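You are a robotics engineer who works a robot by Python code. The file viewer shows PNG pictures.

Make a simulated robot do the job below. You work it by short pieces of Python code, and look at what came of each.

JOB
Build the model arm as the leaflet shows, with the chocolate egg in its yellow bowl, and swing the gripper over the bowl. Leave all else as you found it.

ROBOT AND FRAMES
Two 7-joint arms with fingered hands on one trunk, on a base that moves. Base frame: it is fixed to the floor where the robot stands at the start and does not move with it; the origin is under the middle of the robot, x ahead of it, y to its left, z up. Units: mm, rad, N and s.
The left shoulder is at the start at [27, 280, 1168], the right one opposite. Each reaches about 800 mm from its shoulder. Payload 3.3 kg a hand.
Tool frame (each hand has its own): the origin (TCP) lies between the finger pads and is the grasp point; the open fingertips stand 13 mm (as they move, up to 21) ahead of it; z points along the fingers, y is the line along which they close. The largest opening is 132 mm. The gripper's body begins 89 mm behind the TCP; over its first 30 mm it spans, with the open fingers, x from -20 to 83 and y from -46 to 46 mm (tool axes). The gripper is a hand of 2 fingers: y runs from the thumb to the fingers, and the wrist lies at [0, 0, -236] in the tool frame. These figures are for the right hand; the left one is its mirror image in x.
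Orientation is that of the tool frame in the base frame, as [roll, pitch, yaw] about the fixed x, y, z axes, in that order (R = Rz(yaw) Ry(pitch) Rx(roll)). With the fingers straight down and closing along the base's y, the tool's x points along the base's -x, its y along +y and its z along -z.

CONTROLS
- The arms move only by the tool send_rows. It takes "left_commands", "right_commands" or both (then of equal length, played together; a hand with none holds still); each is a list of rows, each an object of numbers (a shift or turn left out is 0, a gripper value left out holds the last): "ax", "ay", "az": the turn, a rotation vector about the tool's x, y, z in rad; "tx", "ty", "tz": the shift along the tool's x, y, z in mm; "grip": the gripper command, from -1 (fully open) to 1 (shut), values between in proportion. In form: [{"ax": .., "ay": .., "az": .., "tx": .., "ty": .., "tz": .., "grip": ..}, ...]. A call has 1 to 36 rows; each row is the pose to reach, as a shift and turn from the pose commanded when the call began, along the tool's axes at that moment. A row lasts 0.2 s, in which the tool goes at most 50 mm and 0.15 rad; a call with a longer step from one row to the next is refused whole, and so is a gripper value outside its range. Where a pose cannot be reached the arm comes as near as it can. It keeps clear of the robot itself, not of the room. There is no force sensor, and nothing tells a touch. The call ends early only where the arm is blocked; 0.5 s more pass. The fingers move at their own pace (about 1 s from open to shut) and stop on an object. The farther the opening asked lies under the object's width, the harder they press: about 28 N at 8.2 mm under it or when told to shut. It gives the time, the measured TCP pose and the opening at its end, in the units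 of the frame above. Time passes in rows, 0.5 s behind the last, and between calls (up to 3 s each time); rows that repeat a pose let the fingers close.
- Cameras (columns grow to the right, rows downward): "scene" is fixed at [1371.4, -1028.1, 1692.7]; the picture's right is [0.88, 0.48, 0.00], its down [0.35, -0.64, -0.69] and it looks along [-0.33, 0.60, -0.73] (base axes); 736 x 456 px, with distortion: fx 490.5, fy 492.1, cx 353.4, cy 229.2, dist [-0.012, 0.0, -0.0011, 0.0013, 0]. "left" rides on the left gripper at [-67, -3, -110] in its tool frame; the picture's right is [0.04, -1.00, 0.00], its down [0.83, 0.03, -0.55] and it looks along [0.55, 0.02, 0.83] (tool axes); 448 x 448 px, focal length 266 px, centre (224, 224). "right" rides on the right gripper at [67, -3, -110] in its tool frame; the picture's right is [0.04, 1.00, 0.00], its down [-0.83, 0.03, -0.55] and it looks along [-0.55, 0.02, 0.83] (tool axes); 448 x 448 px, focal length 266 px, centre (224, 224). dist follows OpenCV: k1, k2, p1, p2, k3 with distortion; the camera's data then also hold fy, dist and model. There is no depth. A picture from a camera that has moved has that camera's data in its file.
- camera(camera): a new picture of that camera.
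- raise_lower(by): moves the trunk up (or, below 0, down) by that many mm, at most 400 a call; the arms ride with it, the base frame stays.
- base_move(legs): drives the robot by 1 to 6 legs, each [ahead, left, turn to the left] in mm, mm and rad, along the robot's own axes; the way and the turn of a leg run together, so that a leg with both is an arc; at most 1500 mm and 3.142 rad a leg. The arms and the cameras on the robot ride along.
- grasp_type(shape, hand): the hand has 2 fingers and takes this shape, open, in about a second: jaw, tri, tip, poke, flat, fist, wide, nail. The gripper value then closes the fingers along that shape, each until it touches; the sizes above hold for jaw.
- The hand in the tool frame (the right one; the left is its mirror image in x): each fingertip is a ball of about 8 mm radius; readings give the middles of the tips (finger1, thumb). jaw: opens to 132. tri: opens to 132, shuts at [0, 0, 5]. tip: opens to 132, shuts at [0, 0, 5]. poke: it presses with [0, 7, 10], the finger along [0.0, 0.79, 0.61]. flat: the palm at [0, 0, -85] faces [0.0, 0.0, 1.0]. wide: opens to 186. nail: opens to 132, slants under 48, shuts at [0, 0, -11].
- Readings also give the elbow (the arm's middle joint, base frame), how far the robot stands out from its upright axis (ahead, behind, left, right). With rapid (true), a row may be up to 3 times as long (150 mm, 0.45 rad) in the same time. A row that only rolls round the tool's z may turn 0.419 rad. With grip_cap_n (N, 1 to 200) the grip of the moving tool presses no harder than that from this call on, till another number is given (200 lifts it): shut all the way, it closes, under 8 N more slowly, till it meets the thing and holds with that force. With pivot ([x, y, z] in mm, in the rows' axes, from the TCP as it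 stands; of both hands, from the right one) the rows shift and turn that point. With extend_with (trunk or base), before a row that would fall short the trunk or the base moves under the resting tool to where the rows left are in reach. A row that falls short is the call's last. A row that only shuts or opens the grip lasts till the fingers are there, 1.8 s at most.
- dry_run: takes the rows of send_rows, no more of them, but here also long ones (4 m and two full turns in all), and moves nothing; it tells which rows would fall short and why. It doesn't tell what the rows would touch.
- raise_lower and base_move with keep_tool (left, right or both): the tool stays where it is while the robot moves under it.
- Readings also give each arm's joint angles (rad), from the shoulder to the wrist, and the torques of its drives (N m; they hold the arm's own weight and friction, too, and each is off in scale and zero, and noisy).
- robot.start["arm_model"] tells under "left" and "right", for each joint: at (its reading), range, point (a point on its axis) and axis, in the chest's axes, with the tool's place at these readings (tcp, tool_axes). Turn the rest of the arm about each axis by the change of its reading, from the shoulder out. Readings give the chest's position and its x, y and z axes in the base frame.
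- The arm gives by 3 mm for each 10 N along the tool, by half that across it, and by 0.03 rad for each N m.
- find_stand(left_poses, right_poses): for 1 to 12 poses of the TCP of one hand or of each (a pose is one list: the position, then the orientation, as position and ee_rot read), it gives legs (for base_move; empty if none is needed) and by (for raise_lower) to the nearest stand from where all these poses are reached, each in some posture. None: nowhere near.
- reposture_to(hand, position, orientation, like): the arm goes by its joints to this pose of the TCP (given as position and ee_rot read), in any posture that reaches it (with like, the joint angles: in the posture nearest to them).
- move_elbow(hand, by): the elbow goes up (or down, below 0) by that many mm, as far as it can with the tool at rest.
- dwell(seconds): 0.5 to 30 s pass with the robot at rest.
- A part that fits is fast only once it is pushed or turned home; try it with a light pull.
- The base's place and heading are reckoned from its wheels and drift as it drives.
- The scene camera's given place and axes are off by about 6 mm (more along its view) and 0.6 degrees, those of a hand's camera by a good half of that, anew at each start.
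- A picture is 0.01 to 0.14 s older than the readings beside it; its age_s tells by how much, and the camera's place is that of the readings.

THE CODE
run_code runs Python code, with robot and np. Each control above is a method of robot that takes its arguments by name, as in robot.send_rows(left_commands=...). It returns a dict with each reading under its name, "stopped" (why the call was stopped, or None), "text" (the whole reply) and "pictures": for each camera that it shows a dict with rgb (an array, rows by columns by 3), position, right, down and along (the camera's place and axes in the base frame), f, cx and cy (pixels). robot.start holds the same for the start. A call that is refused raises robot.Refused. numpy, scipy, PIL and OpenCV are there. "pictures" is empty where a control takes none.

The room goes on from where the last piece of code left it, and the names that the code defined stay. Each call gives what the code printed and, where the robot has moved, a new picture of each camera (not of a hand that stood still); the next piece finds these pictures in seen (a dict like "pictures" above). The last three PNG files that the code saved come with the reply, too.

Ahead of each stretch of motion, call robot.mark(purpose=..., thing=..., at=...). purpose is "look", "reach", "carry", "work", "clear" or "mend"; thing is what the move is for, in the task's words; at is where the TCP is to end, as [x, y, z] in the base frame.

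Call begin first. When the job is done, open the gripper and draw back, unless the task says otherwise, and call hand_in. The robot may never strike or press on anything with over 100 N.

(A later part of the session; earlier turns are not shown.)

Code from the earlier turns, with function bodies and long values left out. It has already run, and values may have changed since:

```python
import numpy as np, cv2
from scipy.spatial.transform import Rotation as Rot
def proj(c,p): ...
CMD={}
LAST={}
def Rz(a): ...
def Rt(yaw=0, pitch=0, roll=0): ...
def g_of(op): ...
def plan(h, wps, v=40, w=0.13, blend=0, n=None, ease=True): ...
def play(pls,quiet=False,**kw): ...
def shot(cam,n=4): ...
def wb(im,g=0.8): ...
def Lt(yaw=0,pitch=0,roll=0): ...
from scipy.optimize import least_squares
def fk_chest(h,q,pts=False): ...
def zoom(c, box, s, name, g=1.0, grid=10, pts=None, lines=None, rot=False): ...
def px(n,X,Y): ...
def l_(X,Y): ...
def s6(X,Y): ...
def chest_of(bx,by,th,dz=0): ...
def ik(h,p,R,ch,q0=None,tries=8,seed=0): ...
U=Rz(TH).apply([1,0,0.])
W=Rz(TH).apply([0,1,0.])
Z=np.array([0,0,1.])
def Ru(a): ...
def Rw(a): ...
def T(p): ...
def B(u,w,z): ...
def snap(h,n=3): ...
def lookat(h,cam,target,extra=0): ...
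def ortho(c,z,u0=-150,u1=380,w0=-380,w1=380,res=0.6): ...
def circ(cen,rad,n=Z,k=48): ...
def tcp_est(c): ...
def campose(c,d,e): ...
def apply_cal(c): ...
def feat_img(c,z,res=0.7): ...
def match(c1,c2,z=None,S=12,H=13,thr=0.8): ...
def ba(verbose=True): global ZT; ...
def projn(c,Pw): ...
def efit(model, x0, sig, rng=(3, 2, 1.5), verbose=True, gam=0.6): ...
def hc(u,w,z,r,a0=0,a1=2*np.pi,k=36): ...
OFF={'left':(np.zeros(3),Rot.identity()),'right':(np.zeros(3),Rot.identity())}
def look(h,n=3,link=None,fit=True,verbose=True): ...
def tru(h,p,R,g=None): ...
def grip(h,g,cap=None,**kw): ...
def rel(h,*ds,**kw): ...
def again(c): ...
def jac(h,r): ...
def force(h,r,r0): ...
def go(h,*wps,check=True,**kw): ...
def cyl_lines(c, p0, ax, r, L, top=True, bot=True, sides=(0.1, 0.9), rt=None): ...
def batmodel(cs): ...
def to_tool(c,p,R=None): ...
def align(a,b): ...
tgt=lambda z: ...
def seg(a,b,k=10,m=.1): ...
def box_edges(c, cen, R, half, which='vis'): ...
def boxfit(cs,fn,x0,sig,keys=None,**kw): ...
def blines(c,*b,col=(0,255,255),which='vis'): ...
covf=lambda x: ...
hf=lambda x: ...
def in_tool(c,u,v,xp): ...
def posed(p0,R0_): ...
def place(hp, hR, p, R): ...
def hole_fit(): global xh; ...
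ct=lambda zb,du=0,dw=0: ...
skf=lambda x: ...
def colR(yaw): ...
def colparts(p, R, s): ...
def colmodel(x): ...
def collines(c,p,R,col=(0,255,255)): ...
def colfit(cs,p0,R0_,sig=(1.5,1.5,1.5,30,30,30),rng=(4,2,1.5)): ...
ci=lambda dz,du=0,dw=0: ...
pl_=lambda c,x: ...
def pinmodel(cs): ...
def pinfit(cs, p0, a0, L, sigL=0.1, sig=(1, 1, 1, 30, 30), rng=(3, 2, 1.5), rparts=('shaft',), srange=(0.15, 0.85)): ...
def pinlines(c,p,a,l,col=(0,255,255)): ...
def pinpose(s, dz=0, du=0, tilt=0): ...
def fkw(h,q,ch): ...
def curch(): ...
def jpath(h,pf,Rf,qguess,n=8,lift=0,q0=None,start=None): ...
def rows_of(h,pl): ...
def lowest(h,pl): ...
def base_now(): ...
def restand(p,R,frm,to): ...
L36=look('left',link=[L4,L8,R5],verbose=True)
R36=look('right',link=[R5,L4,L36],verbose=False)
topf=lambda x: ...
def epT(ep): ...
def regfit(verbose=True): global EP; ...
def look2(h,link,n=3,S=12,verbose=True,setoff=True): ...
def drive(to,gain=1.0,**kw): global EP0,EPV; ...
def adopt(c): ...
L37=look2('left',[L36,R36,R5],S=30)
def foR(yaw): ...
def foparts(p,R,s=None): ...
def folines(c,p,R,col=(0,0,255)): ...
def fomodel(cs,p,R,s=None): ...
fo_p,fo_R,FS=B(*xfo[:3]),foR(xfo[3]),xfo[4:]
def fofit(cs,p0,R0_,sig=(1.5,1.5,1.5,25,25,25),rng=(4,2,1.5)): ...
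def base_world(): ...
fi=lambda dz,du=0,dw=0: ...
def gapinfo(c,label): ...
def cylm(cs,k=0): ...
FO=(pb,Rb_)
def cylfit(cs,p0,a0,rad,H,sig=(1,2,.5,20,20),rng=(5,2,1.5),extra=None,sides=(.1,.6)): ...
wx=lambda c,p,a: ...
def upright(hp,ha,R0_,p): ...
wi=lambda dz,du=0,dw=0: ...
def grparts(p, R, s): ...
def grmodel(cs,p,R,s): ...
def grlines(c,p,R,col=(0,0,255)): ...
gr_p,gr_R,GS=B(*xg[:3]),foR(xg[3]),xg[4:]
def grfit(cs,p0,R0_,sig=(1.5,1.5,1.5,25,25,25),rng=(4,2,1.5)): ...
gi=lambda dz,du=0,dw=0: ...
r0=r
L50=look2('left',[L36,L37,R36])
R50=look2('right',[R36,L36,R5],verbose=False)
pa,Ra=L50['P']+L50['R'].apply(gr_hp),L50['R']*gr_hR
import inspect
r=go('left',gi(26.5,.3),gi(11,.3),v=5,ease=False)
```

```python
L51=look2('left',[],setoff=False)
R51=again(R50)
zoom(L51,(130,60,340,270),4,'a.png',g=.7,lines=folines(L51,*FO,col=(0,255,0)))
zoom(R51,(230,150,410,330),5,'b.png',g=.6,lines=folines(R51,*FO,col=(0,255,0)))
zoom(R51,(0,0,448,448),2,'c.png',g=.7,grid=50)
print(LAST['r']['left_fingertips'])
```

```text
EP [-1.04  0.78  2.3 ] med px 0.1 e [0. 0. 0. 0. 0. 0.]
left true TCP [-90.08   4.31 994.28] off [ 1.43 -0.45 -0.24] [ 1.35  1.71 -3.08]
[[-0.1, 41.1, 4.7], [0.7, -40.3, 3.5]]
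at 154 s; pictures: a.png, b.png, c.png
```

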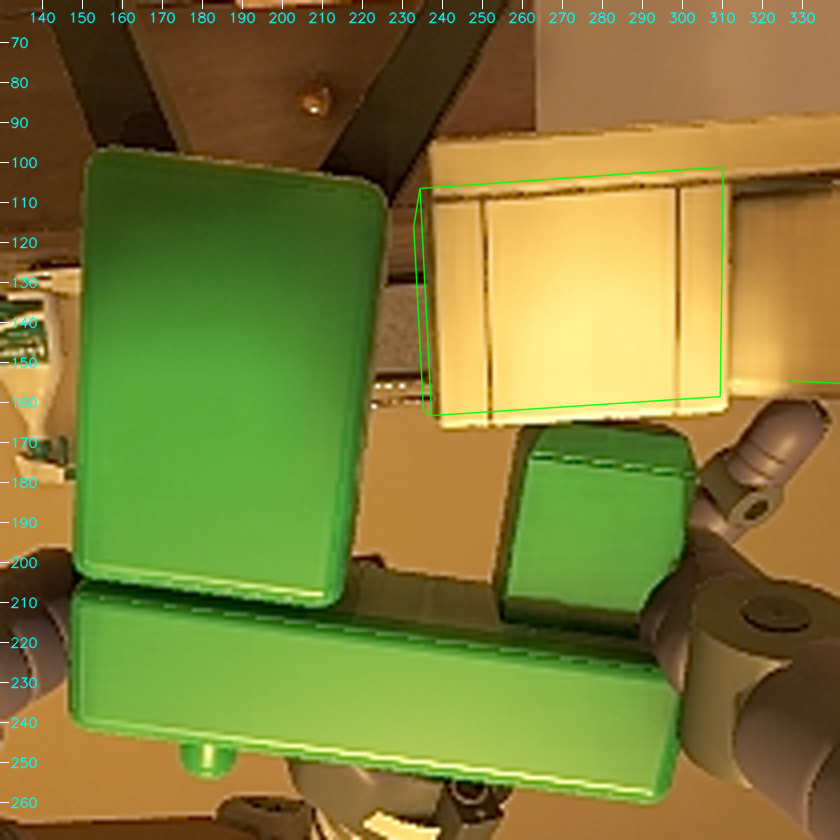

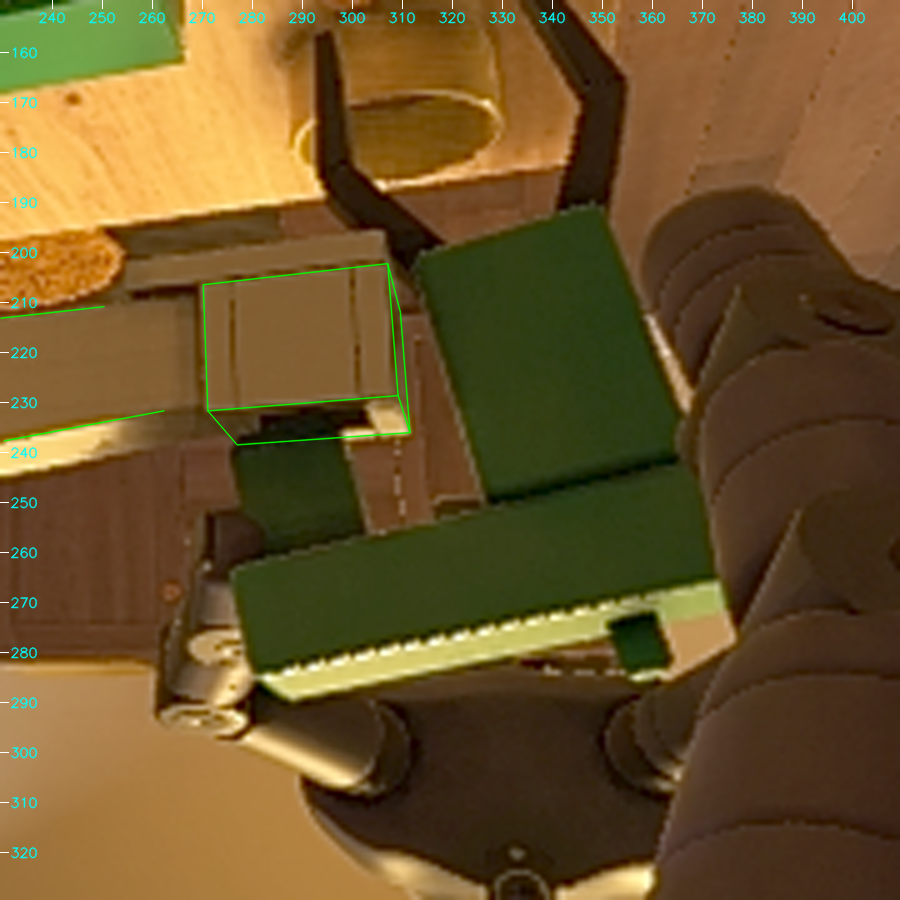

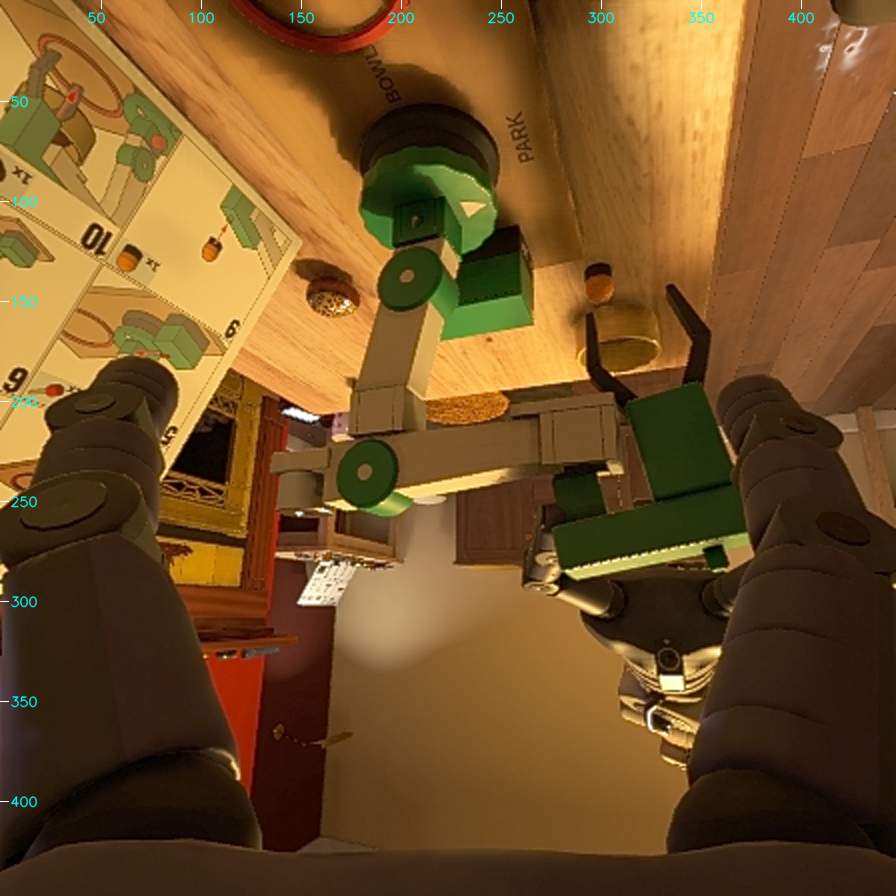

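```python
print(T(L51['position']),T(R51['position']),T(L50['position']))
print([T(L51['P']+L51['R'].apply(t)) for t in L51['tips']])
print([T(L50['P']+L50['R'].apply(t)) for t in L50['tips']])
```

```text
[-88.14 135.27 966.26] [ -90.19 -236.7  1029.7 ] [-89.18 136.32 983.98]
[array([-131.05,   -0.9 ,  991.87]), array([-49.72,   1.58, 994.49])]
[array([-131.95,    0.09, 1009.51]), array([ -46.77,    0.94, 1011.04])]
at 154 s; pictures: none, as the robot has not moved
```

```python
def fitpts(obs,p0,R0_):
    pf=posed(p0,R0_)
    def f(x):
        p,R=pf(x);return np.concatenate([np.array(proj(c,p+R.apply(v)))-np.array(uv) for c,v,uv in obs])
    x=least_squares(f,np.zeros(6)).x;print(x,f(x).round(1));return pf(x)
s=GS
obs=[(L51,[s[1],s[3],s[5]],(151.5,96)),(L51,[s[4],s[3],s[5]],(227,105)),(L51,[s[1],s[3],s[2]],(147,241)),(L51,[s[0],s[3],s[2]],(298,261)),
     (R51,[s[1],-s[3],s[5]],(350,189.5)),(R51,[s[4],-s[3],s[5]],(312,201)),(R51,[s[0],-s[3],s[2]],(279.5,284.5)),(R51,[s[0],-s[3],0],(275.5,263.5)),(R51,[s[1],-s[3],s[2]],(374,266))]
pb,Rb=fitpts(obs,pa-Z*6,Ra)
pb,Rb=grfit([(L51,'Bbt'),(R51,'Bb')],pb,Rb,rng=(3,2,1.5))
print(T(pb),(Rb*FO[1].inv()).as_rotvec()@np.c_[U,W,Z]*1e3,'tip',T(pb+Rb.apply([0,0,-25.2])))
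FOb=fofit([(L51,'s'),(R51,'sbdt')],*FO) if False else None
zoom(L51,(130,60,340,270),4,'a.png',g=.7,lines=grlines(L51,pb,Rb))
zoom(R51,(230,150,410,330),5,'b.png',g=.6,lines=grlines(R51,pb,Rb,col=(255,255,0)))
print(FS)
```

```text
[   1.93    0.14    1.53   72.73 -175.73   20.35] [-0.7 -0.6 -0.6 -0.4 -0.2  1.2 -0.5 -1.2 -1.6  0.5 -1.6 -0.1 -1.3  0.9 -1.7  1.1  2.2  0.1]
fit [-0.51, -1.77, -0.16, 27.98, -1.16, -58.94] med res 0.24
[-64.35   0.07 996.42] [  90.1  -181.95  -43.16] tip [-59.82   2.19 971.72]
[-100.23   21.69   47.6     3.99    3.99   18.49  -20.97   11.72   28.78    0.11   13.3    -0.29]
at 154 s; pictures: a.png, b.png
```

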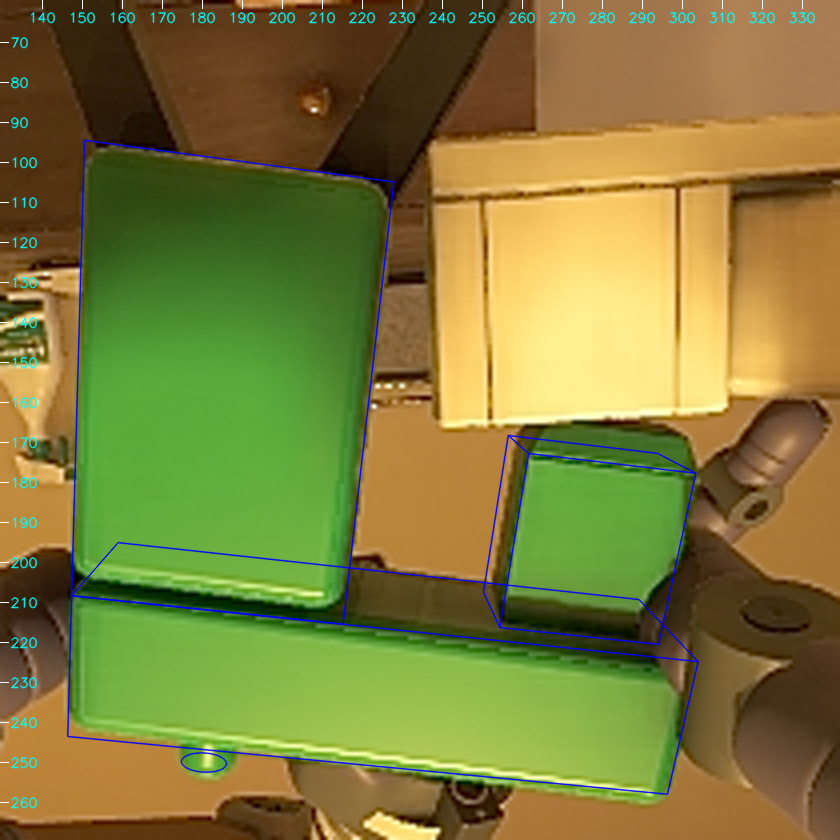

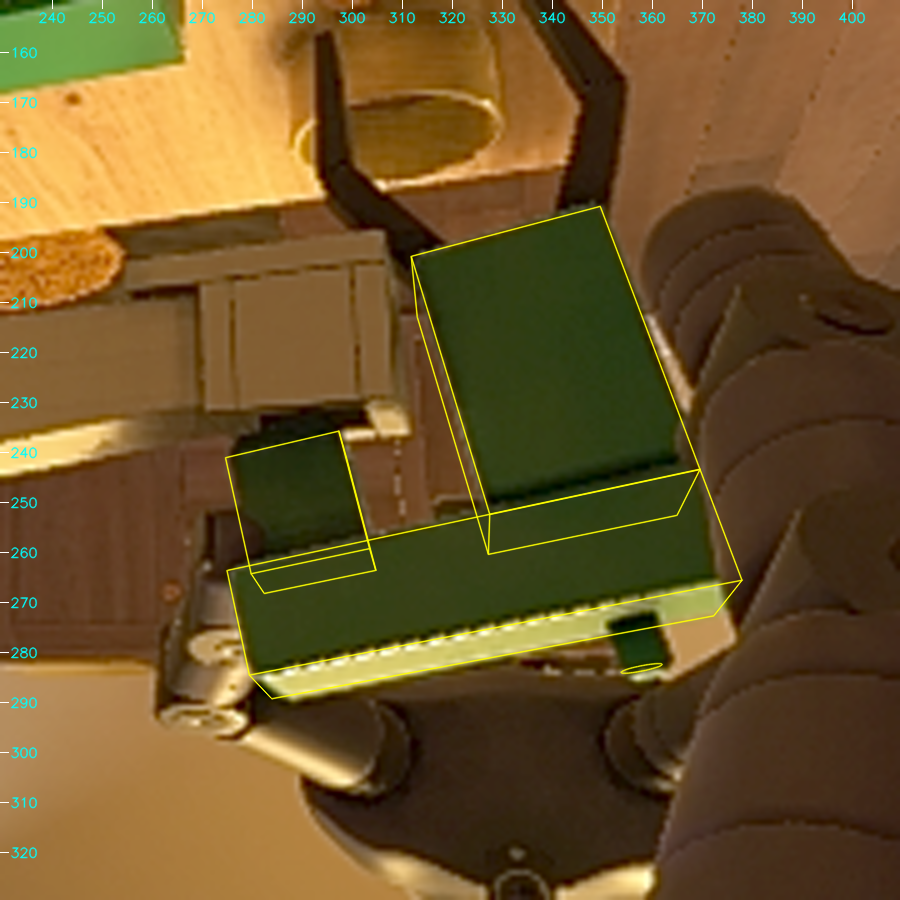

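```python
R51b=dict(R51);R51b['rgb']=shot('right',8)['rgb']
zoom(R51b,(255,215,325,300),11,'a.png',g=.4)
L51b=dict(L51);L51b['rgb']=shot('left',8)['rgb']
zoom(L51b,(230,140,350,270),7,'b.png',g=.5)
zoom(L51b,(80,160,200,270),7,'c.png',g=.5)
for t in L51['tips']: print(Rb.inv().apply(L51['P']+L51['R'].apply(t)-pb))
for t in L50['tips']: print(Ra.inv().apply(L50['P']+L50['R'].apply(t)-pa))
print(LAST['r']['text'])
```

```text
[-66.38  -2.62   7.6 ]
[13.99  1.6  -4.65]
[-66.2   -0.69   8.45]
[18.99 -1.12  9.99]
t: 153.4
left_position: [380.9, -518.1, 995.6]
left_ee_rot: [-3.075, -1.231, -1.763]
left_opening: 64.6
left_shape: jaw
left_fingertips: [[-0.1, 41.1, 4.7], [0.7, -40.3, 3.5]]
left_joint angles: [1.587, 0.857, -1.962, 2.339, -0.065, 0.0, -0.326]
left_joint torques: [6.11, 1.17, 1.47, -0.76, -1.28, -0.45, 0.15]
left_elbow: [403.5, -40.9, 1162.3]
right_position: [401.9, -653.7, 985.7]
right_ee_rot: [3.138, 0.691, -2.112]
right_opening: 131.9
right_shape: jaw
right_fingertips: [[0.7, 74.1, 4.7], [0.1, -73.5, 4.8]]
right_joint angles: [2.115, 0.915, -1.974, 2.478, -0.695, -0.058, 0.391]
right_joint torques: [10.07, -2.13, 4.42, -1.23, 0.87, -0.29, 0.01]
right_elbow: [230.4, -1002.3, 1264.4]
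left joints allow a turn about the tool's z of: [2.618, -3.316]
trunk travel left (down, up): [-458.0, 303.0]
robot x, y, heading: [100.9, -484.2, -0.15]
stands out: [406.0, 301.0, 552.0, 564.0]
chest position: [110.2, -485.6, 1176.7]
chest axes: [[0.9885, -0.1472, -0.0333], [0.1473, 0.9891, 0.0004], [0.0329, -0.0053, 0.9994]]
at 154 s; pictures: a.png, b.png, c.png
```

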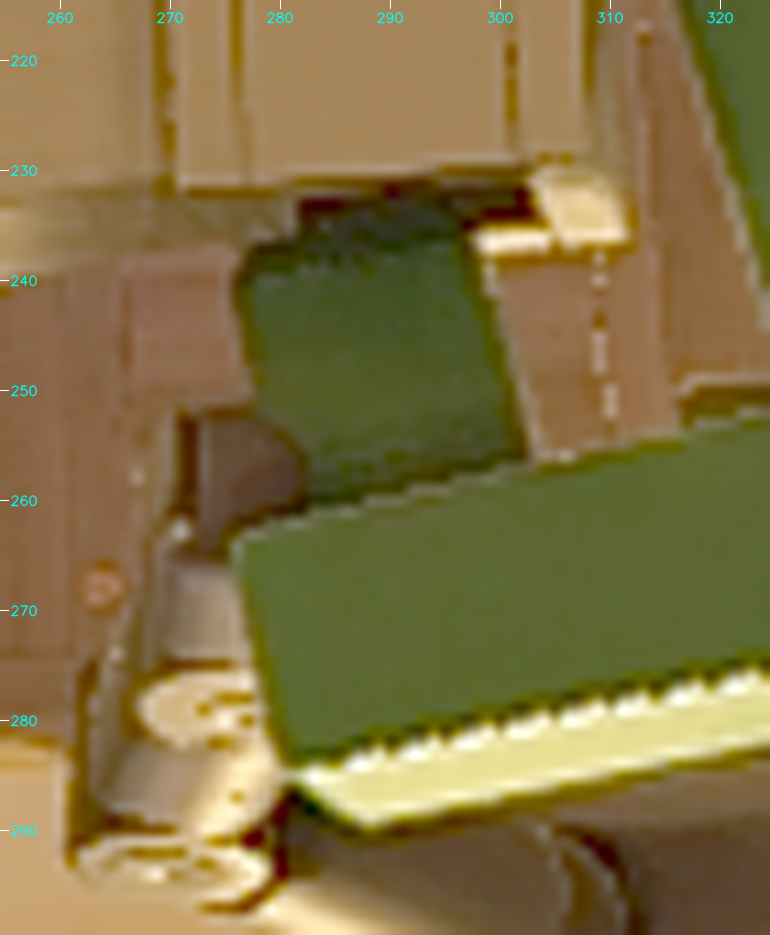

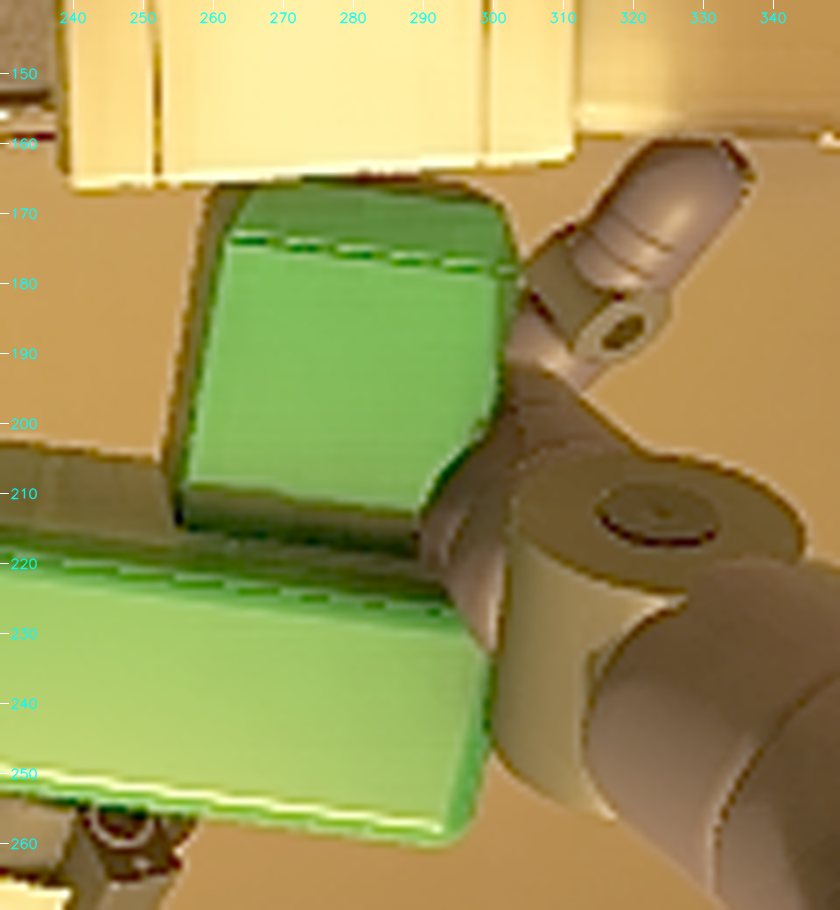

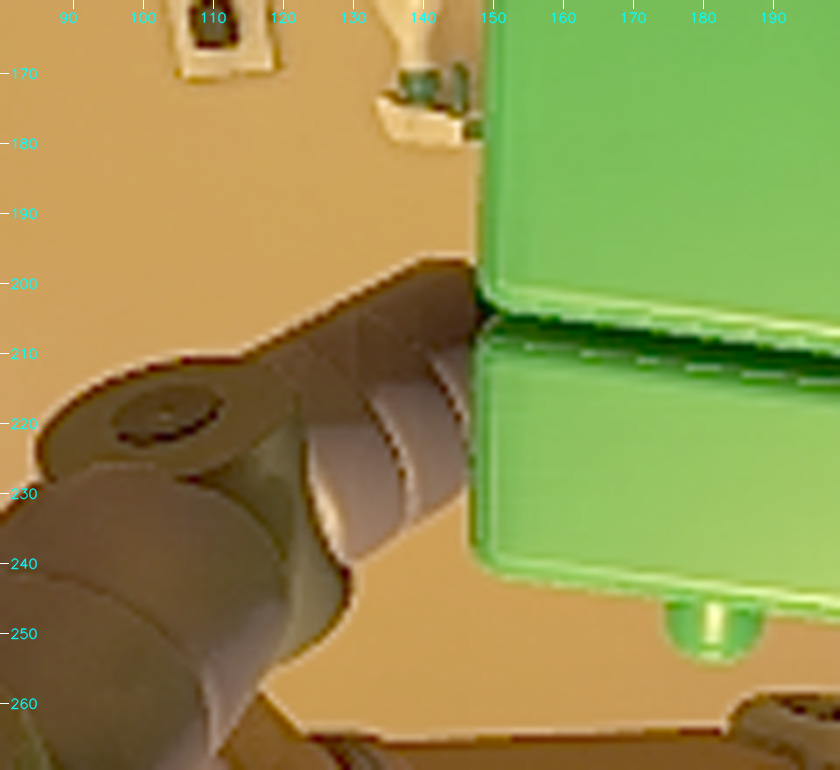

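```python
gr_hp,gr_hR=to_tool(L51,pb,Rb)
tgt=gi(31,0,-2)
print(T(tgt[0]),(tgt[1]*CMD['left'][1].inv()).as_rotvec()@np.c_[U,W,Z])
print(CMD['right'][1].as_matrix().T@np.c_[U,W,Z])
for y in (0,): print(Rt(y,0,0).as_matrix().T@np.c_[U,W,Z])
print(Lt(0,0,0).as_matrix().T@np.c_[U,W,Z])
```

```text
[ -89.68    1.96 1002.46] [-0.1   0.18  0.04]
[[-0.29 -0.71 -0.64]
 [-0.93  0.38  0.  ]
 [ 0.24  0.59 -0.77]]
[[-1.  0. -0.]
 [ 0.  1.  0.]
 [ 0.  0. -1.]]
[[ 1.  0.  0.]
 [-0. -1. -0.]
 [ 0.  0. -1.]]
at 154 s; pictures: none, as the robot has not moved
```

```python
pl_l=plan('left',[(CMD['left'][0]+Z*8,CMD['left'][1]),gi(32,0,-2)],v=4,w=.03,ease=False)
rp=tru('right',B(-70,-100,1050),Rt(0,0,0),g_of(56))
pl_r=plan('right',[rp],v=30,w=.13)
print(len(pl_l),len(pl_r))
t=robot.dry_run(left_commands=rows_of('left',pl_l+[pl_l[-1]]*max(0,len(pl_r)-len(pl_l))),right_commands=rows_of('right',pl_r+[pl_r[-1]]*max(0,len(pl_l)-len(pl_r))))['text'];print(t)
assert 'fall short' not in t and 'falls short' not in t
robot.mark(purpose='mend',thing='gripper part that caught on the socket rim',at=[float(x) for x in pl_l[-1][0]])
r=play({'left':pl_l,'right':pl_r});r0=r
print(r['left_fingertips'])
L52=look2('left',[],setoff=False)
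R52=look2('right',[R50,R36,L36,L37])
```

```text
9 12
every row is in reach
left fingertips at the last pose, as now bent (base frame): [[339.0, -521.0, 1009.0], [417.0, -528.0, 996.0]]
right fingertips at the last pose, as now bent (base frame): [[395.0, -550.0, 1045.0], [374.0, -696.0, 1045.0]]
t 157.1 stopped None base [100.9, -484.2, -0.15]
left [379.6, -519.4, 1003.7] [2.564, -1.267, -1.11] open 61.8 q [1.529, 0.869, -1.97, 2.313, 0.023, 0.066, -0.204] elbow [399.3, -37.9, 1149.7]
right [385.2, -621.9, 1050.3] [-3.137, 0.0, 2.995] open 55.8 q [2.449, 0.166, -1.847, 1.963, -1.107, 0.717, 1.852] elbow [278.5, -817.4, 1392.6]
left err [0.03 0.52 0.24] [-3.18 -4.9  -2.18] mrad
right err [0.83 1.6  0.54] [-4.93 -0.11  0.08] mrad
[[-0.3, 38.8, 5.3], [-0.9, -39.6, 4.3]]
EP [-1.04  0.78  2.3 ] med px 0.1 e [0. 0. 0. 0. 0. 0.]
left true TCP [ -90.9     2.73 1003.07] off [ 1.43 -0.45 -0.24] [ 1.35  1.71 -3.08]
m 20 m 15 m 62 m 63 EP [-1.07  0.76  2.27] med px 0.1 e [-0.37 -0.29 -0.08  0.07  0.14 -0.39]
right true TCP [ -70.51  -98.61 1050.29] off [ 0.57 -1.28 -0.53] [ 5.05  0.83 -2.04]
at 157 s; pictures: scene, right, left
```

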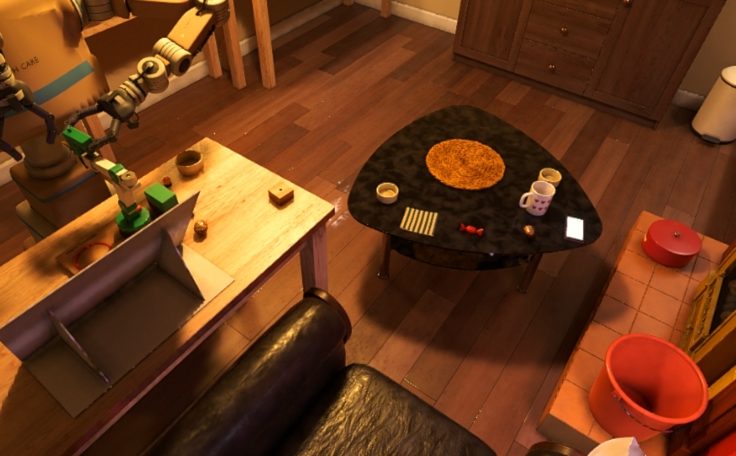

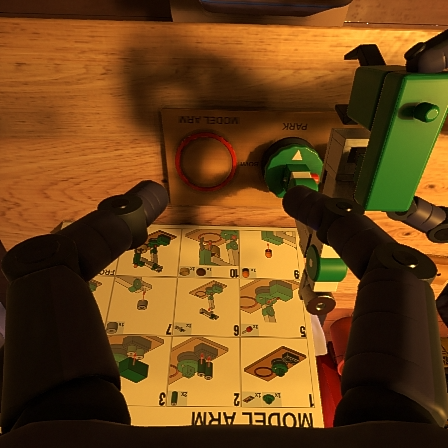

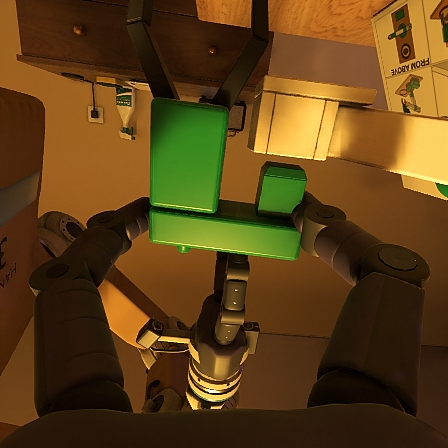

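```python
pc,Rc=L52['P']+L52['R'].apply(gr_hp),L52['R']*gr_hR
print(T(pc),(Rc*FO[1].inv()).as_rotvec()@np.c_[U,W,Z]*1e3)
R52['rgb']=shot('right',8)['rgb'];R52.pop('fim',None)
zoom(R52,(310,40,448,230),5,'a.png',g=.5,lines=grlines(R52,pc,Rc,col=(255,255,0))+folines(R52,*FO,col=(0,255,255)))
zoom(R52,(315,115,395,205),11,'b.png',g=.45)
zoom(L52,(130,60,340,270),4,'c.png',g=.7,lines=grlines(L52,pc,Rc)+folines(L52,*FO,col=(0,255,255)))
```

```text
[ -65.04   -0.53 1000.97] [-3.12 -4.75 -4.39]
at 157 s; pictures: a.png, b.png, c.png
```

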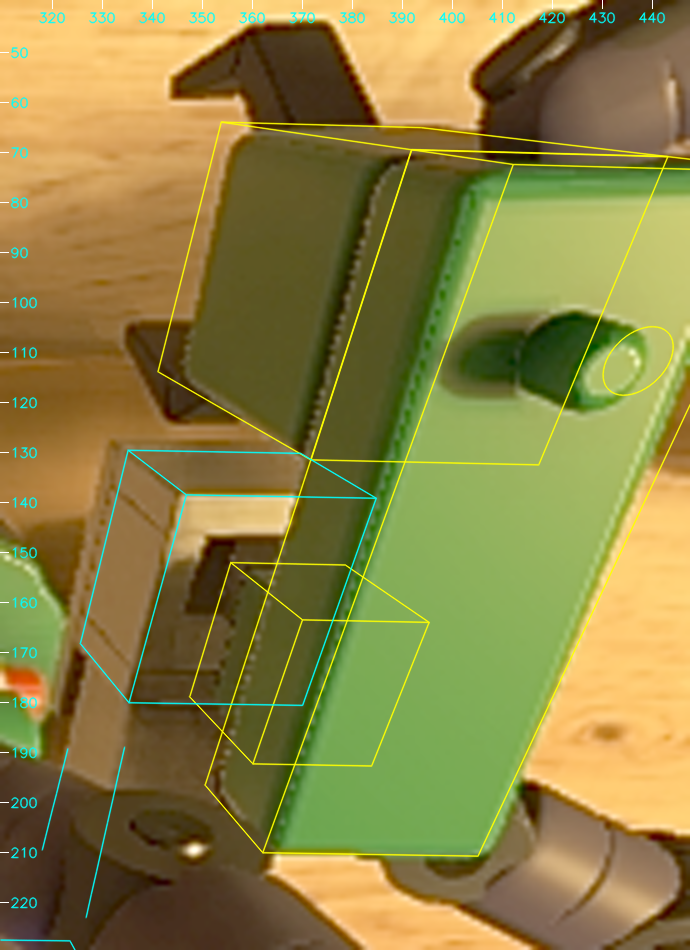

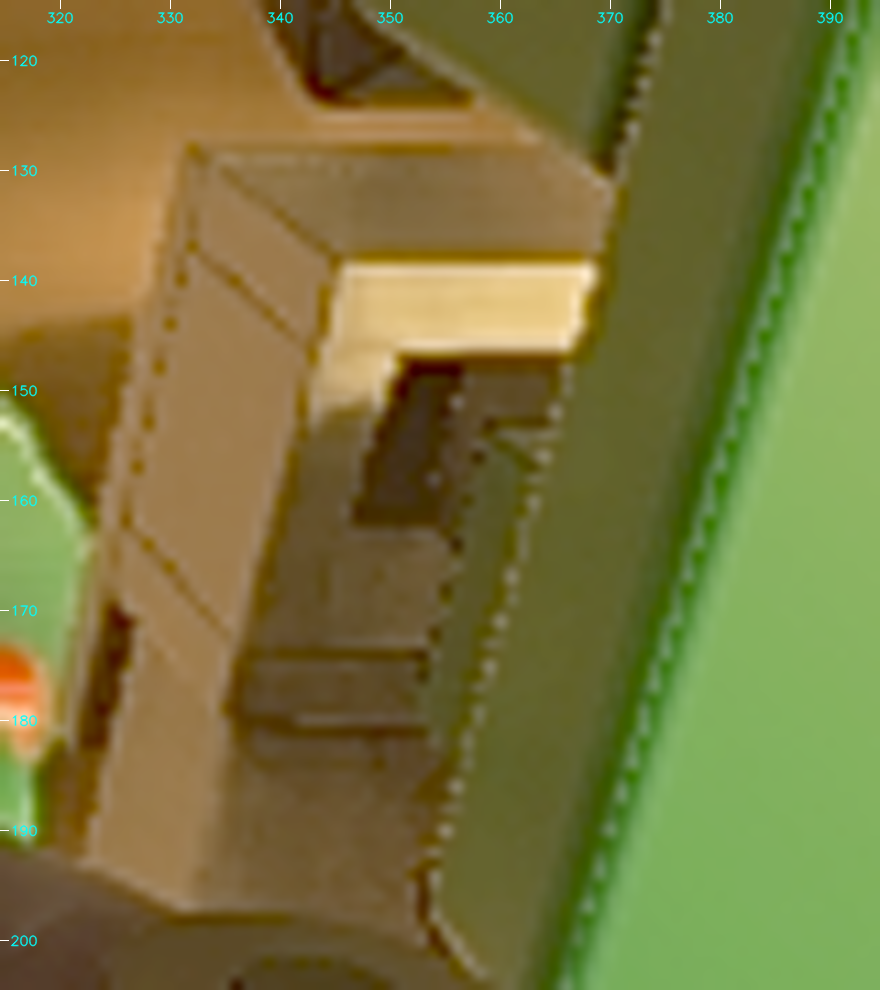

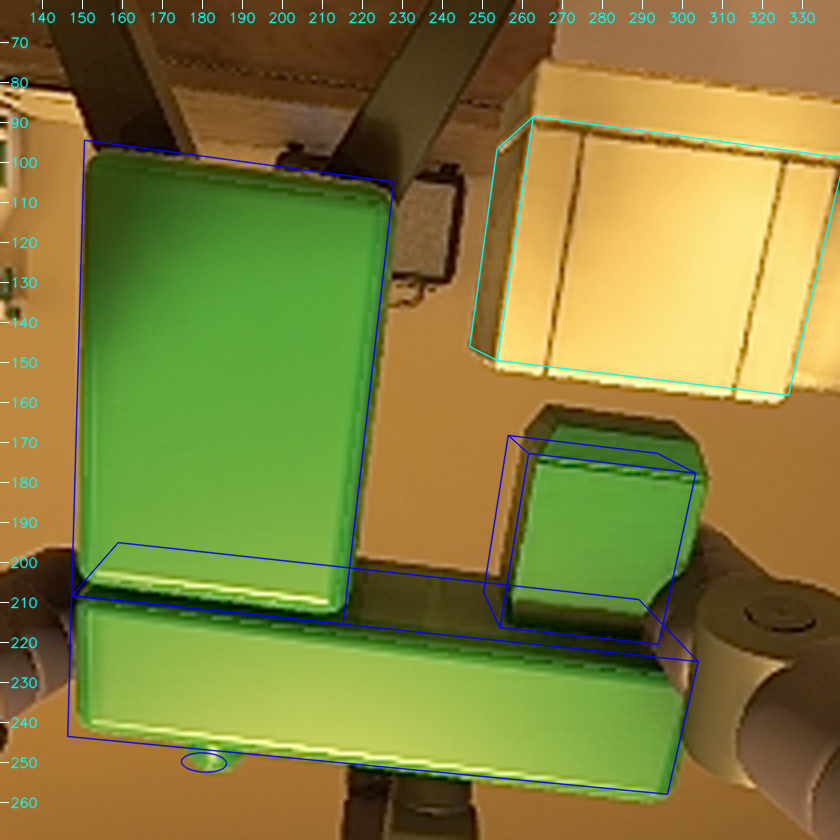

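```python
s=GS
obs=[(L52,[s[1],s[3],s[5]],(151,96.5)),(L52,[s[4],s[3],s[5]],(228,107)),(L52,[s[1],s[3],s[2]],(148,240.5)),(L52,[s[0],s[3],s[2]],(298.5,261)),
     (R52,[s[1],-s[3],s[5]],(358,66)),(R52,[s[4],-s[3],s[5]],(346,115.5)),(R52,[s[0],-s[3],s[2]],(363,210.5)),(R52,[s[0],s[3],s[2]],(405,211)),(R52,[s[0],-s[3],0],(352.5,197.5)),(R52,[s[1],-s[3],s[2]],(406,74)),(R52,[s[7],0,s[2]+10],(432,113)),(R52,[-9.95,-7.95,-s[6]],(362,157))]
pc2,Rc2=fitpts(obs,pc,Rc)
def gr_top(c,p,R):
    f=lambda v:p+R.apply(v);s=GS
    return [(c,seg(f([s[0],-s[3],0]),f([s[4],-s[3],0]),12)),(c,seg(f([s[0],s[3],s[2]]),f([-35,s[3],s[2]]),12)),(c,seg(f([s[0],-s[3],s[2]]),f([s[1],-s[3],s[2]]),14)),
            (c,seg(f([s[4],-s[3],s[5]]),f([s[1],-s[3],s[5]]),10,.15)),(c,seg(f([s[4],-s[3],s[5]]),f([s[4],-s[3],-10]),8,.15)),(c,seg(f([s[0],-s[3],s[2]]),f([s[0],3,s[2]]),6)),(c,seg(f([s[1],-s[3],s[5]]),f([s[1],-s[3],10]),10,.15))]
def sock_top(c,p,R):
    f=lambda v:p+R.apply(np.array(v)+[FS[0],0,FS[1]])
    return [(c,seg(f([-15.9,-13.5,0]),f([-15.9,2,0]),8)),(c,seg(f([-15.9,-13.5,0]),f([10,-13.5,0]),10)),(c,seg(f([-10.2,-8.2,0]),f([-10.2,2,0]),6)),(c,seg(f([-10.2,-8.2,0]),f([0,-8.2,0]),6))]
def campert(c,e):
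    d=dict(c);Q=Rot.from_rotvec(e[3:]*1e-3);d['position']=c['P']+Q.apply(c['position']-c['P'])+e[:3]
    for k in ('right','down','along'): d[k]=Q.apply(c[k])
    d['P']=c['P']+e[:3];d['R']=Q*c['R'];return d
for c in (L52,R52): c['fim']=cv2.GaussianBlur((c['rgb']/255.)**.5,(0,0),.5)
def joint(Lc,Rc_,p0,R0_,F0,useL='Bbt'):
    pf=posed(p0,R0_);ff=posed(F0[0],F0[1])
    def model(x):
        L=campert(Lc,x[12:18]);p,R=pf(x[:6]);F=ff(x[6:12])
        return grmodel([(L,useL)],p,R,GS)+gr_top(Rc_,p,R)+sock_top(Rc_,*F)+fomodel([(L,'s')],*F)
    x=efit(model,np.zeros(18),[3,3,3,100,50,50,1,1,1,5,5,15,1,1,1,3,3,3],rng=(3,2,1.5))
    return pf(x[:6]),ff(x[6:12]),campert(Lc,x[12:18])
(pc3,Rc3),FO3,L52c=joint(L52,R52,pc2,Rc2,FO)
NS3=FO3[0]+FO3[1].apply([FS[0],0,FS[1]])
print('part',T(pc3),(Rc3*FO3[1].inv()).as_rotvec()@np.c_[U,W,Z]*1e3,'tip',T(pc3+Rc3.apply([0,0,-25.2])),'NS',T(NS3))
zoom(R52,(310,40,448,230),5,'a.png',g=.5,lines=grlines(R52,pc3,Rc3,col=(255,255,0))+[(l,(0,255,255)) for _,l in sock_top(R52,*FO3)])
zoom(L52c,(130,60,340,270),4,'c.png',g=.7,lines=grlines(L52c,pc3,Rc3)+folines(L52c,*FO3,col=(0,255,255)))
```

```text
[ 0.82  1.89 -0.13 90.6  -5.97 37.74] [-1.2 -1.   1.7 -0.3 -0.1  2.3 -1.8 -0.3 -0.2  0.7  0.6  0.4 -1.2  0.1  2.1  0.9  0.2 -0.1 -1.6  1.   1.3  0.8 -2.5 -3.6]
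fit [-0.68, -0.57, 0.26, -13.62, -2.37, -0.57, -0.59, -0.26, 0.95, -0.74, 2.47, 9.71, -0.66, 0.18, 0.18, 0.43, 0.14, 1.05] med res 0.22
part [ -64.9     0.78 1001.1 ] [ 74.75 -14.84  22.94] tip [-64.68   2.6  975.96] NS [-65.79  -0.14 970.67]
at 157 s; pictures: a.png, c.png
```

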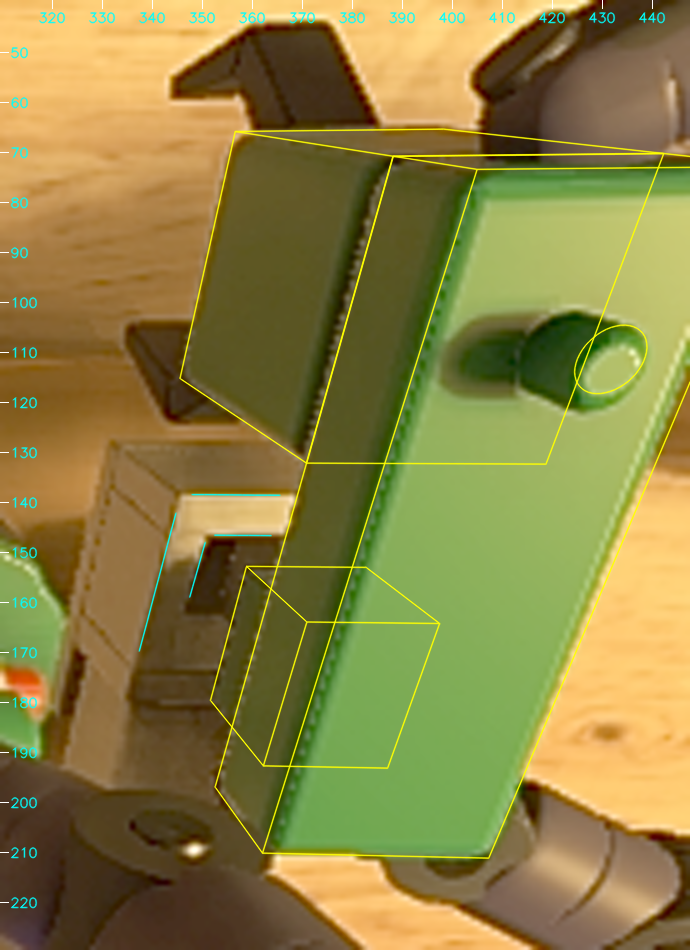

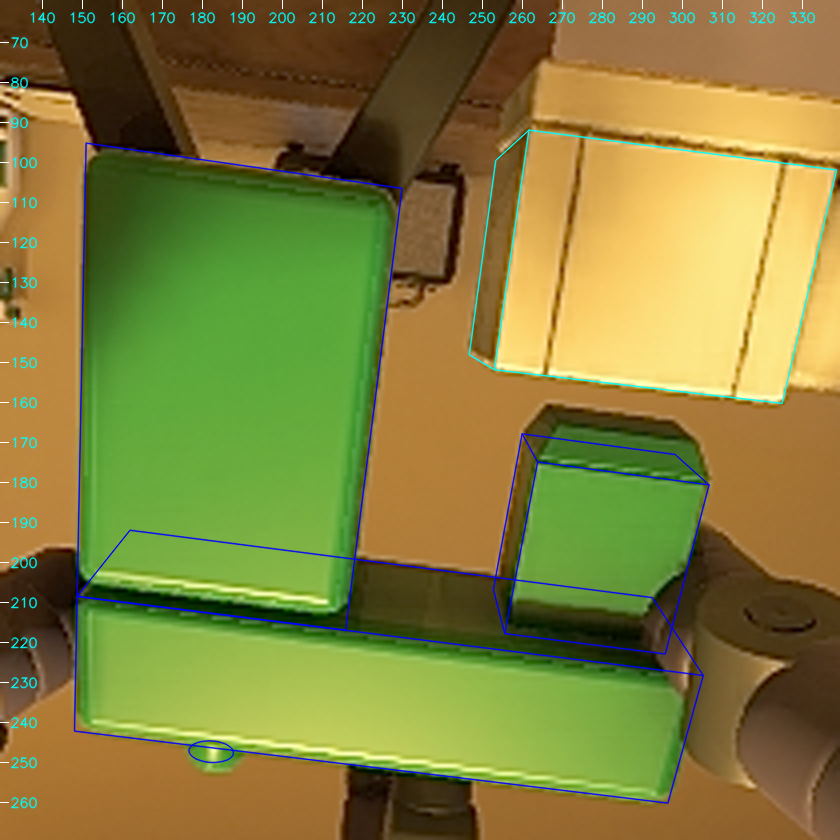

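```python
FO=FO3;NS=NS3
print('FO tilt',FO[1].apply([0,0,1])@np.c_[U,W,Z])
gr_hp,gr_hR=to_tool(L52c,pc3,Rc3)
OFF['left']=(CMD['left'][0]-L52c['P'],CMD['left'][1]*L52c['R'].inv())
for t in L52['tips']: print(Rc3.inv().apply(L52c['P']+L52c['R'].apply(t)-pc3))
robot.mark(purpose='carry',thing='gripper part into the nose socket',at=[float(x) for x in gi(28)[0]])
r=go('left',gi(28),v=4,w=.03,ease=False);r0=r
L53=look2('left',[],setoff=False)
R53=dict(R52);R53['rgb']=shot('right',8)['rgb']
for c in (L53,R53): c['fim']=cv2.GaussianBlur((c['rgb']/255.)**.5,(0,0),.5)
(pd_,Rd_),FO4,L53c=joint(L53,R53,NS+Z*28,FO[1],FO)
NS4=FO4[0]+FO4[1].apply([FS[0],0,FS[1]])
print('part',T(pd_),(Rd_*FO4[1].inv()).as_rotvec()@np.c_[U,W,Z]*1e3,'tip',T(pd_+Rd_.apply([0,0,-25.2])),'NS',T(NS4))
zoom(R53,(310,40,448,230),5,'a.png',g=.5,lines=grlines(R53,pd_,Rd_,col=(255,255,0))+[(l,(0,255,255)) for _,l in sock_top(R53,*FO4)])
zoom(R53,(315,115,395,205),11,'b.png',g=.45)
zoom(L53c,(130,60,340,270),4,'c.png',g=.7,lines=grlines(L53c,pd_,Rd_)+folines(L53c,*FO4,col=(0,255,255)))
```

```text
FO tilt [0.01 0.   1.  ]
[-65.01  -1.34   7.75]
[12.12 -0.91 -6.31]
t 158.0 stopped None base [100.9, -484.2, -0.15]
left [379.5, -518.4, 1000.3] [2.355, -1.309, -0.932] open 61.8 q [1.463, 0.869, -1.972, 2.267, 0.08, 0.147, -0.246] elbow [401.6, -37.7, 1140.2]
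left err [ 0.74  1.55 -0.94] [ 2.54 -2.95 -2.29] mrad
EP [-1.07  0.76  2.27] med px 0.1 e [0. 0. 0. 0. 0. 0.]
left true TCP [ -90.35    2.65 1000.62] off [ 1.77 -1.1   0.21] [4.72 5.81 0.26]
fit [0.61, 0.3, 0.66, 19.81, -1.25, 1.36, 0.65, 0.23, -0.08, 2.8, -0.36, -1.81, -0.84, 1.62, 0.88, -2.68, 4.04, -1.38] med res 0.27
part [-65.18   0.16 999.33] [17.01 -0.91  3.17] tip [-65.28   0.59 974.13] NS [-65.15   0.21 970.54]
at 158 s; pictures: scene, left, a.png, b.png, c.png
```

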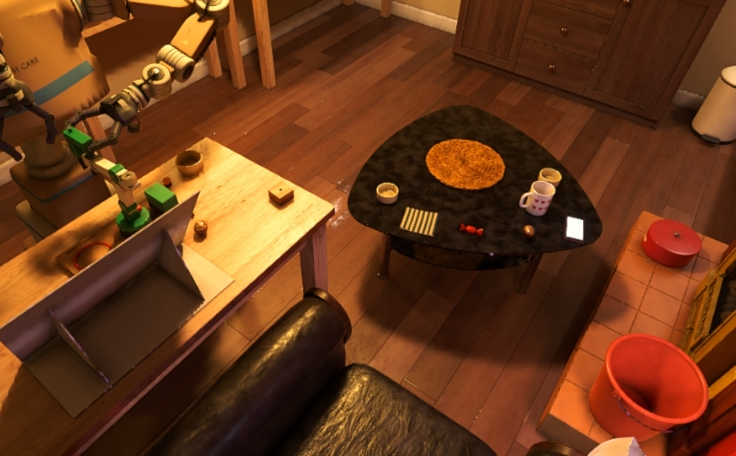

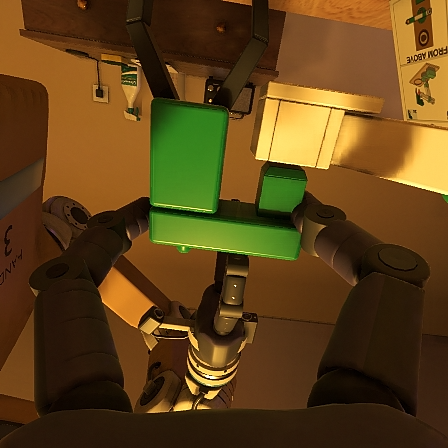

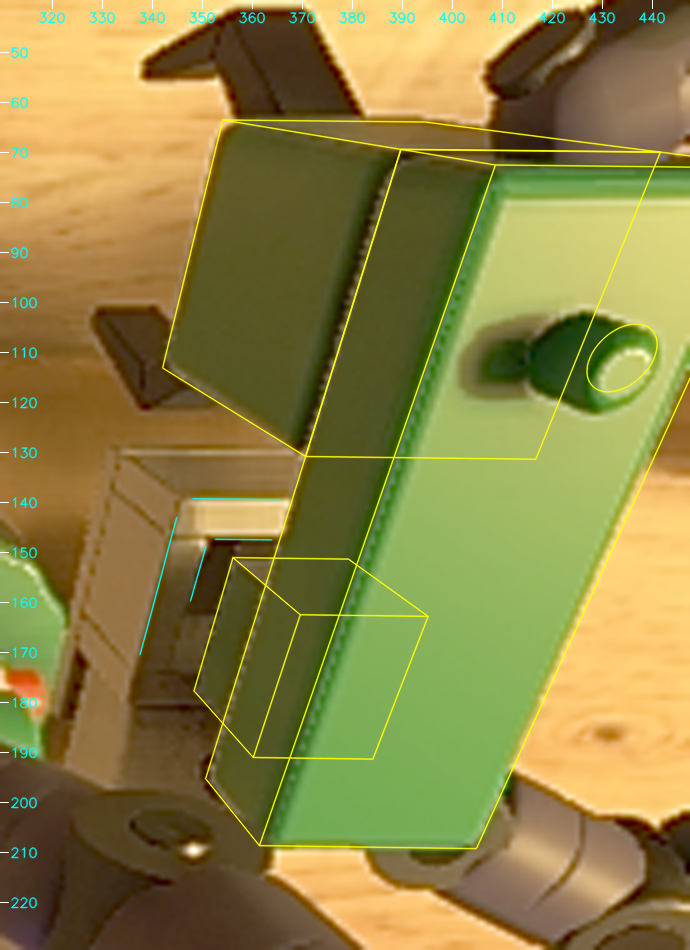

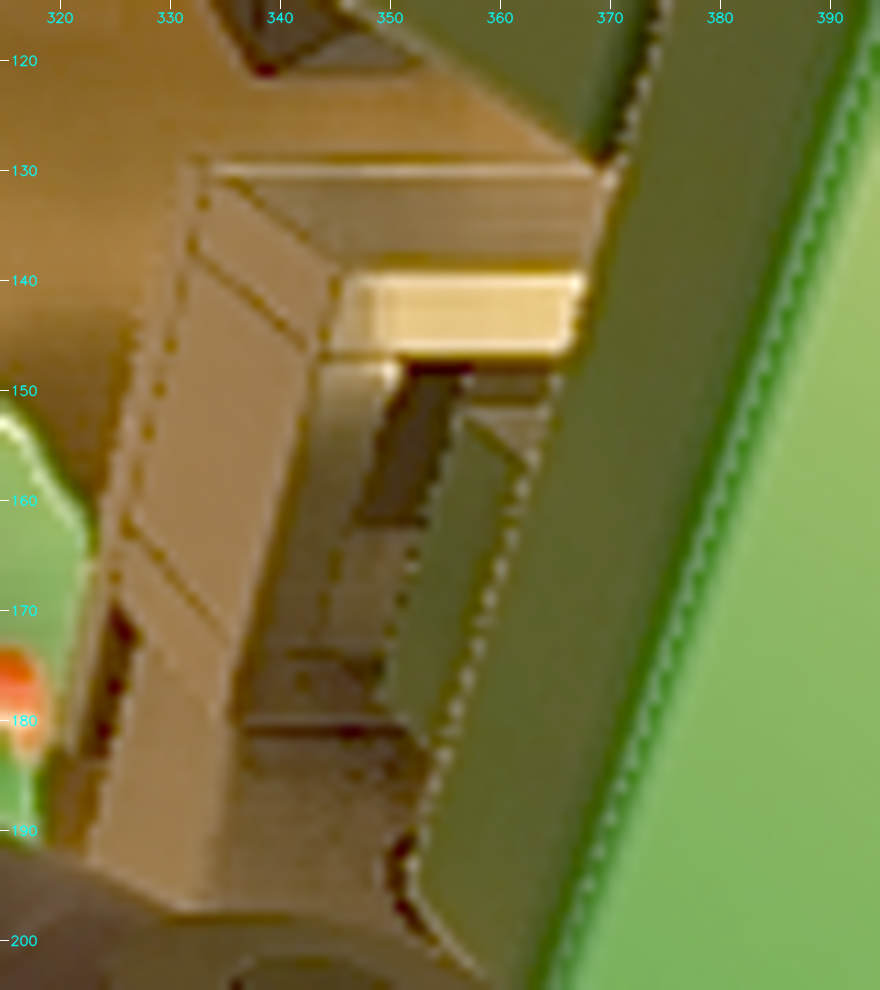

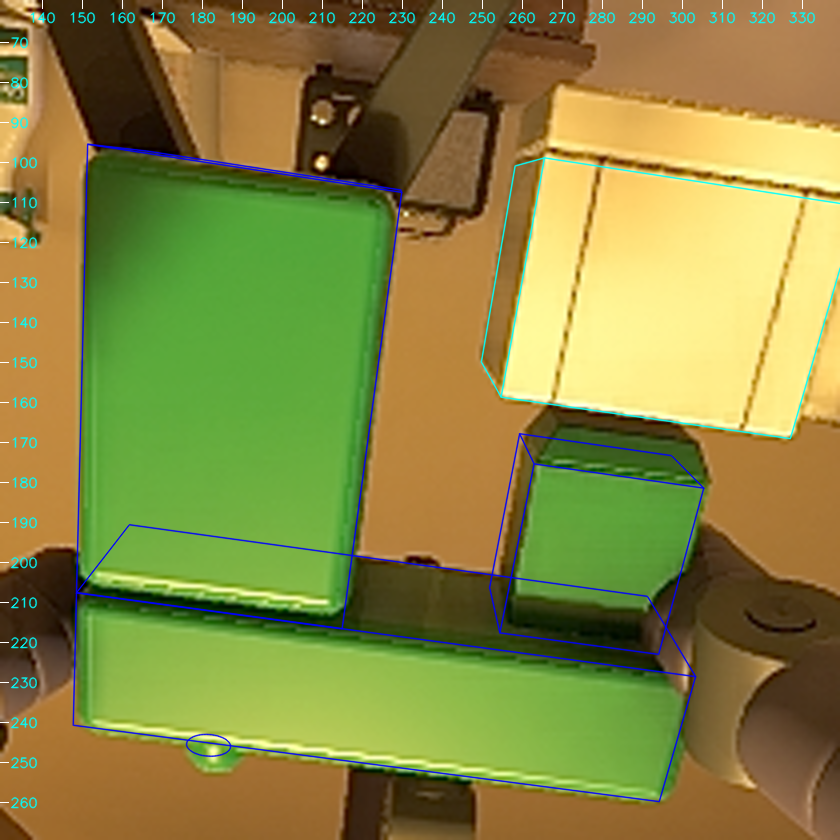

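```python
FO=FO4;NS=NS4
gr_hp,gr_hR=to_tool(L53c,pd_,Rd_)
OFF['left']=(CMD['left'][0]-L53c['P'],CMD['left'][1]*L53c['R'].inv())
robot.mark(purpose='carry',thing='gripper part into the nose socket',at=[float(x) for x in gi(16)[0]])
r=go('left',gi(25.5),gi(16),v=3.3,ease=False)
force('left',r,r0);print(r['left_fingertips'])
L54=look2('left',[],setoff=False)
R54=dict(R52);R54['rgb']=shot('right',8)['rgb']
for c in (L54,R54): c['fim']=cv2.GaussianBlur((c['rgb']/255.)**.5,(0,0),.5)
(pe_,Re_),FO5,L54c=joint(L54,R54,NS+Z*16.5,FO[1],FO,useL='Bb')
print('part',T(pe_),(Re_*FO5[1].inv()).as_rotvec()@np.c_[U,W,Z]*1e3,'tip',T(pe_+Re_.apply([0,0,-25.2])),'NS',T(FO5[0]+FO5[1].apply([FS[0],0,FS[1]])))
zoom(R54,(315,115,395,205),11,'b.png',g=.45)
zoom(L54c,(130,60,340,270),4,'c.png',g=.7,lines=grlines(L54c,pe_,Re_)+folines(L54c,*FO5,col=(0,255,255)))
```

```text
t 159.0 stopped None base [100.9, -484.2, -0.15]
left [378.5, -519.7, 988.5] [2.3, -1.325, -0.88] open 61.8 q [1.407, 0.862, -1.983, 2.231, 0.113, 0.176, -0.302] elbow [400.3, -37.8, 1127.1]
left err [-0.33  0.08  0.09] [-1.89 -5.36 -0.26] mrad
push force (u,w,z) [ 0.15 -0.   -0.17]
[[-0.3, 38.8, 5.3], [-0.9, -39.6, 4.3]]
EP [-1.07  0.76  2.27] med px 0.1 e [0. 0. 0. 0. 0. 0.]
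left true TCP [-91.49   2.78 988.04] off [ 0.58 -2.42 -0.25] [ 0.45 -1.09  0.04]
fit [-0.08, -0.03, -1.01, -2.75, 4.69, 2.21, -0.32, 0.2, 0.26, -0.52, 0.73, 3.97, -0.52, 0.09, 0.38, -0.81, -0.39, 0.64] med res 0.24
part [-65.23   0.18 986.03] [-2.24  3.96 -1.76] tip [-65.47   0.12 960.83] NS [-65.44   0.02 970.87]
at 159 s; pictures: scene, left, b.png, c.png
```

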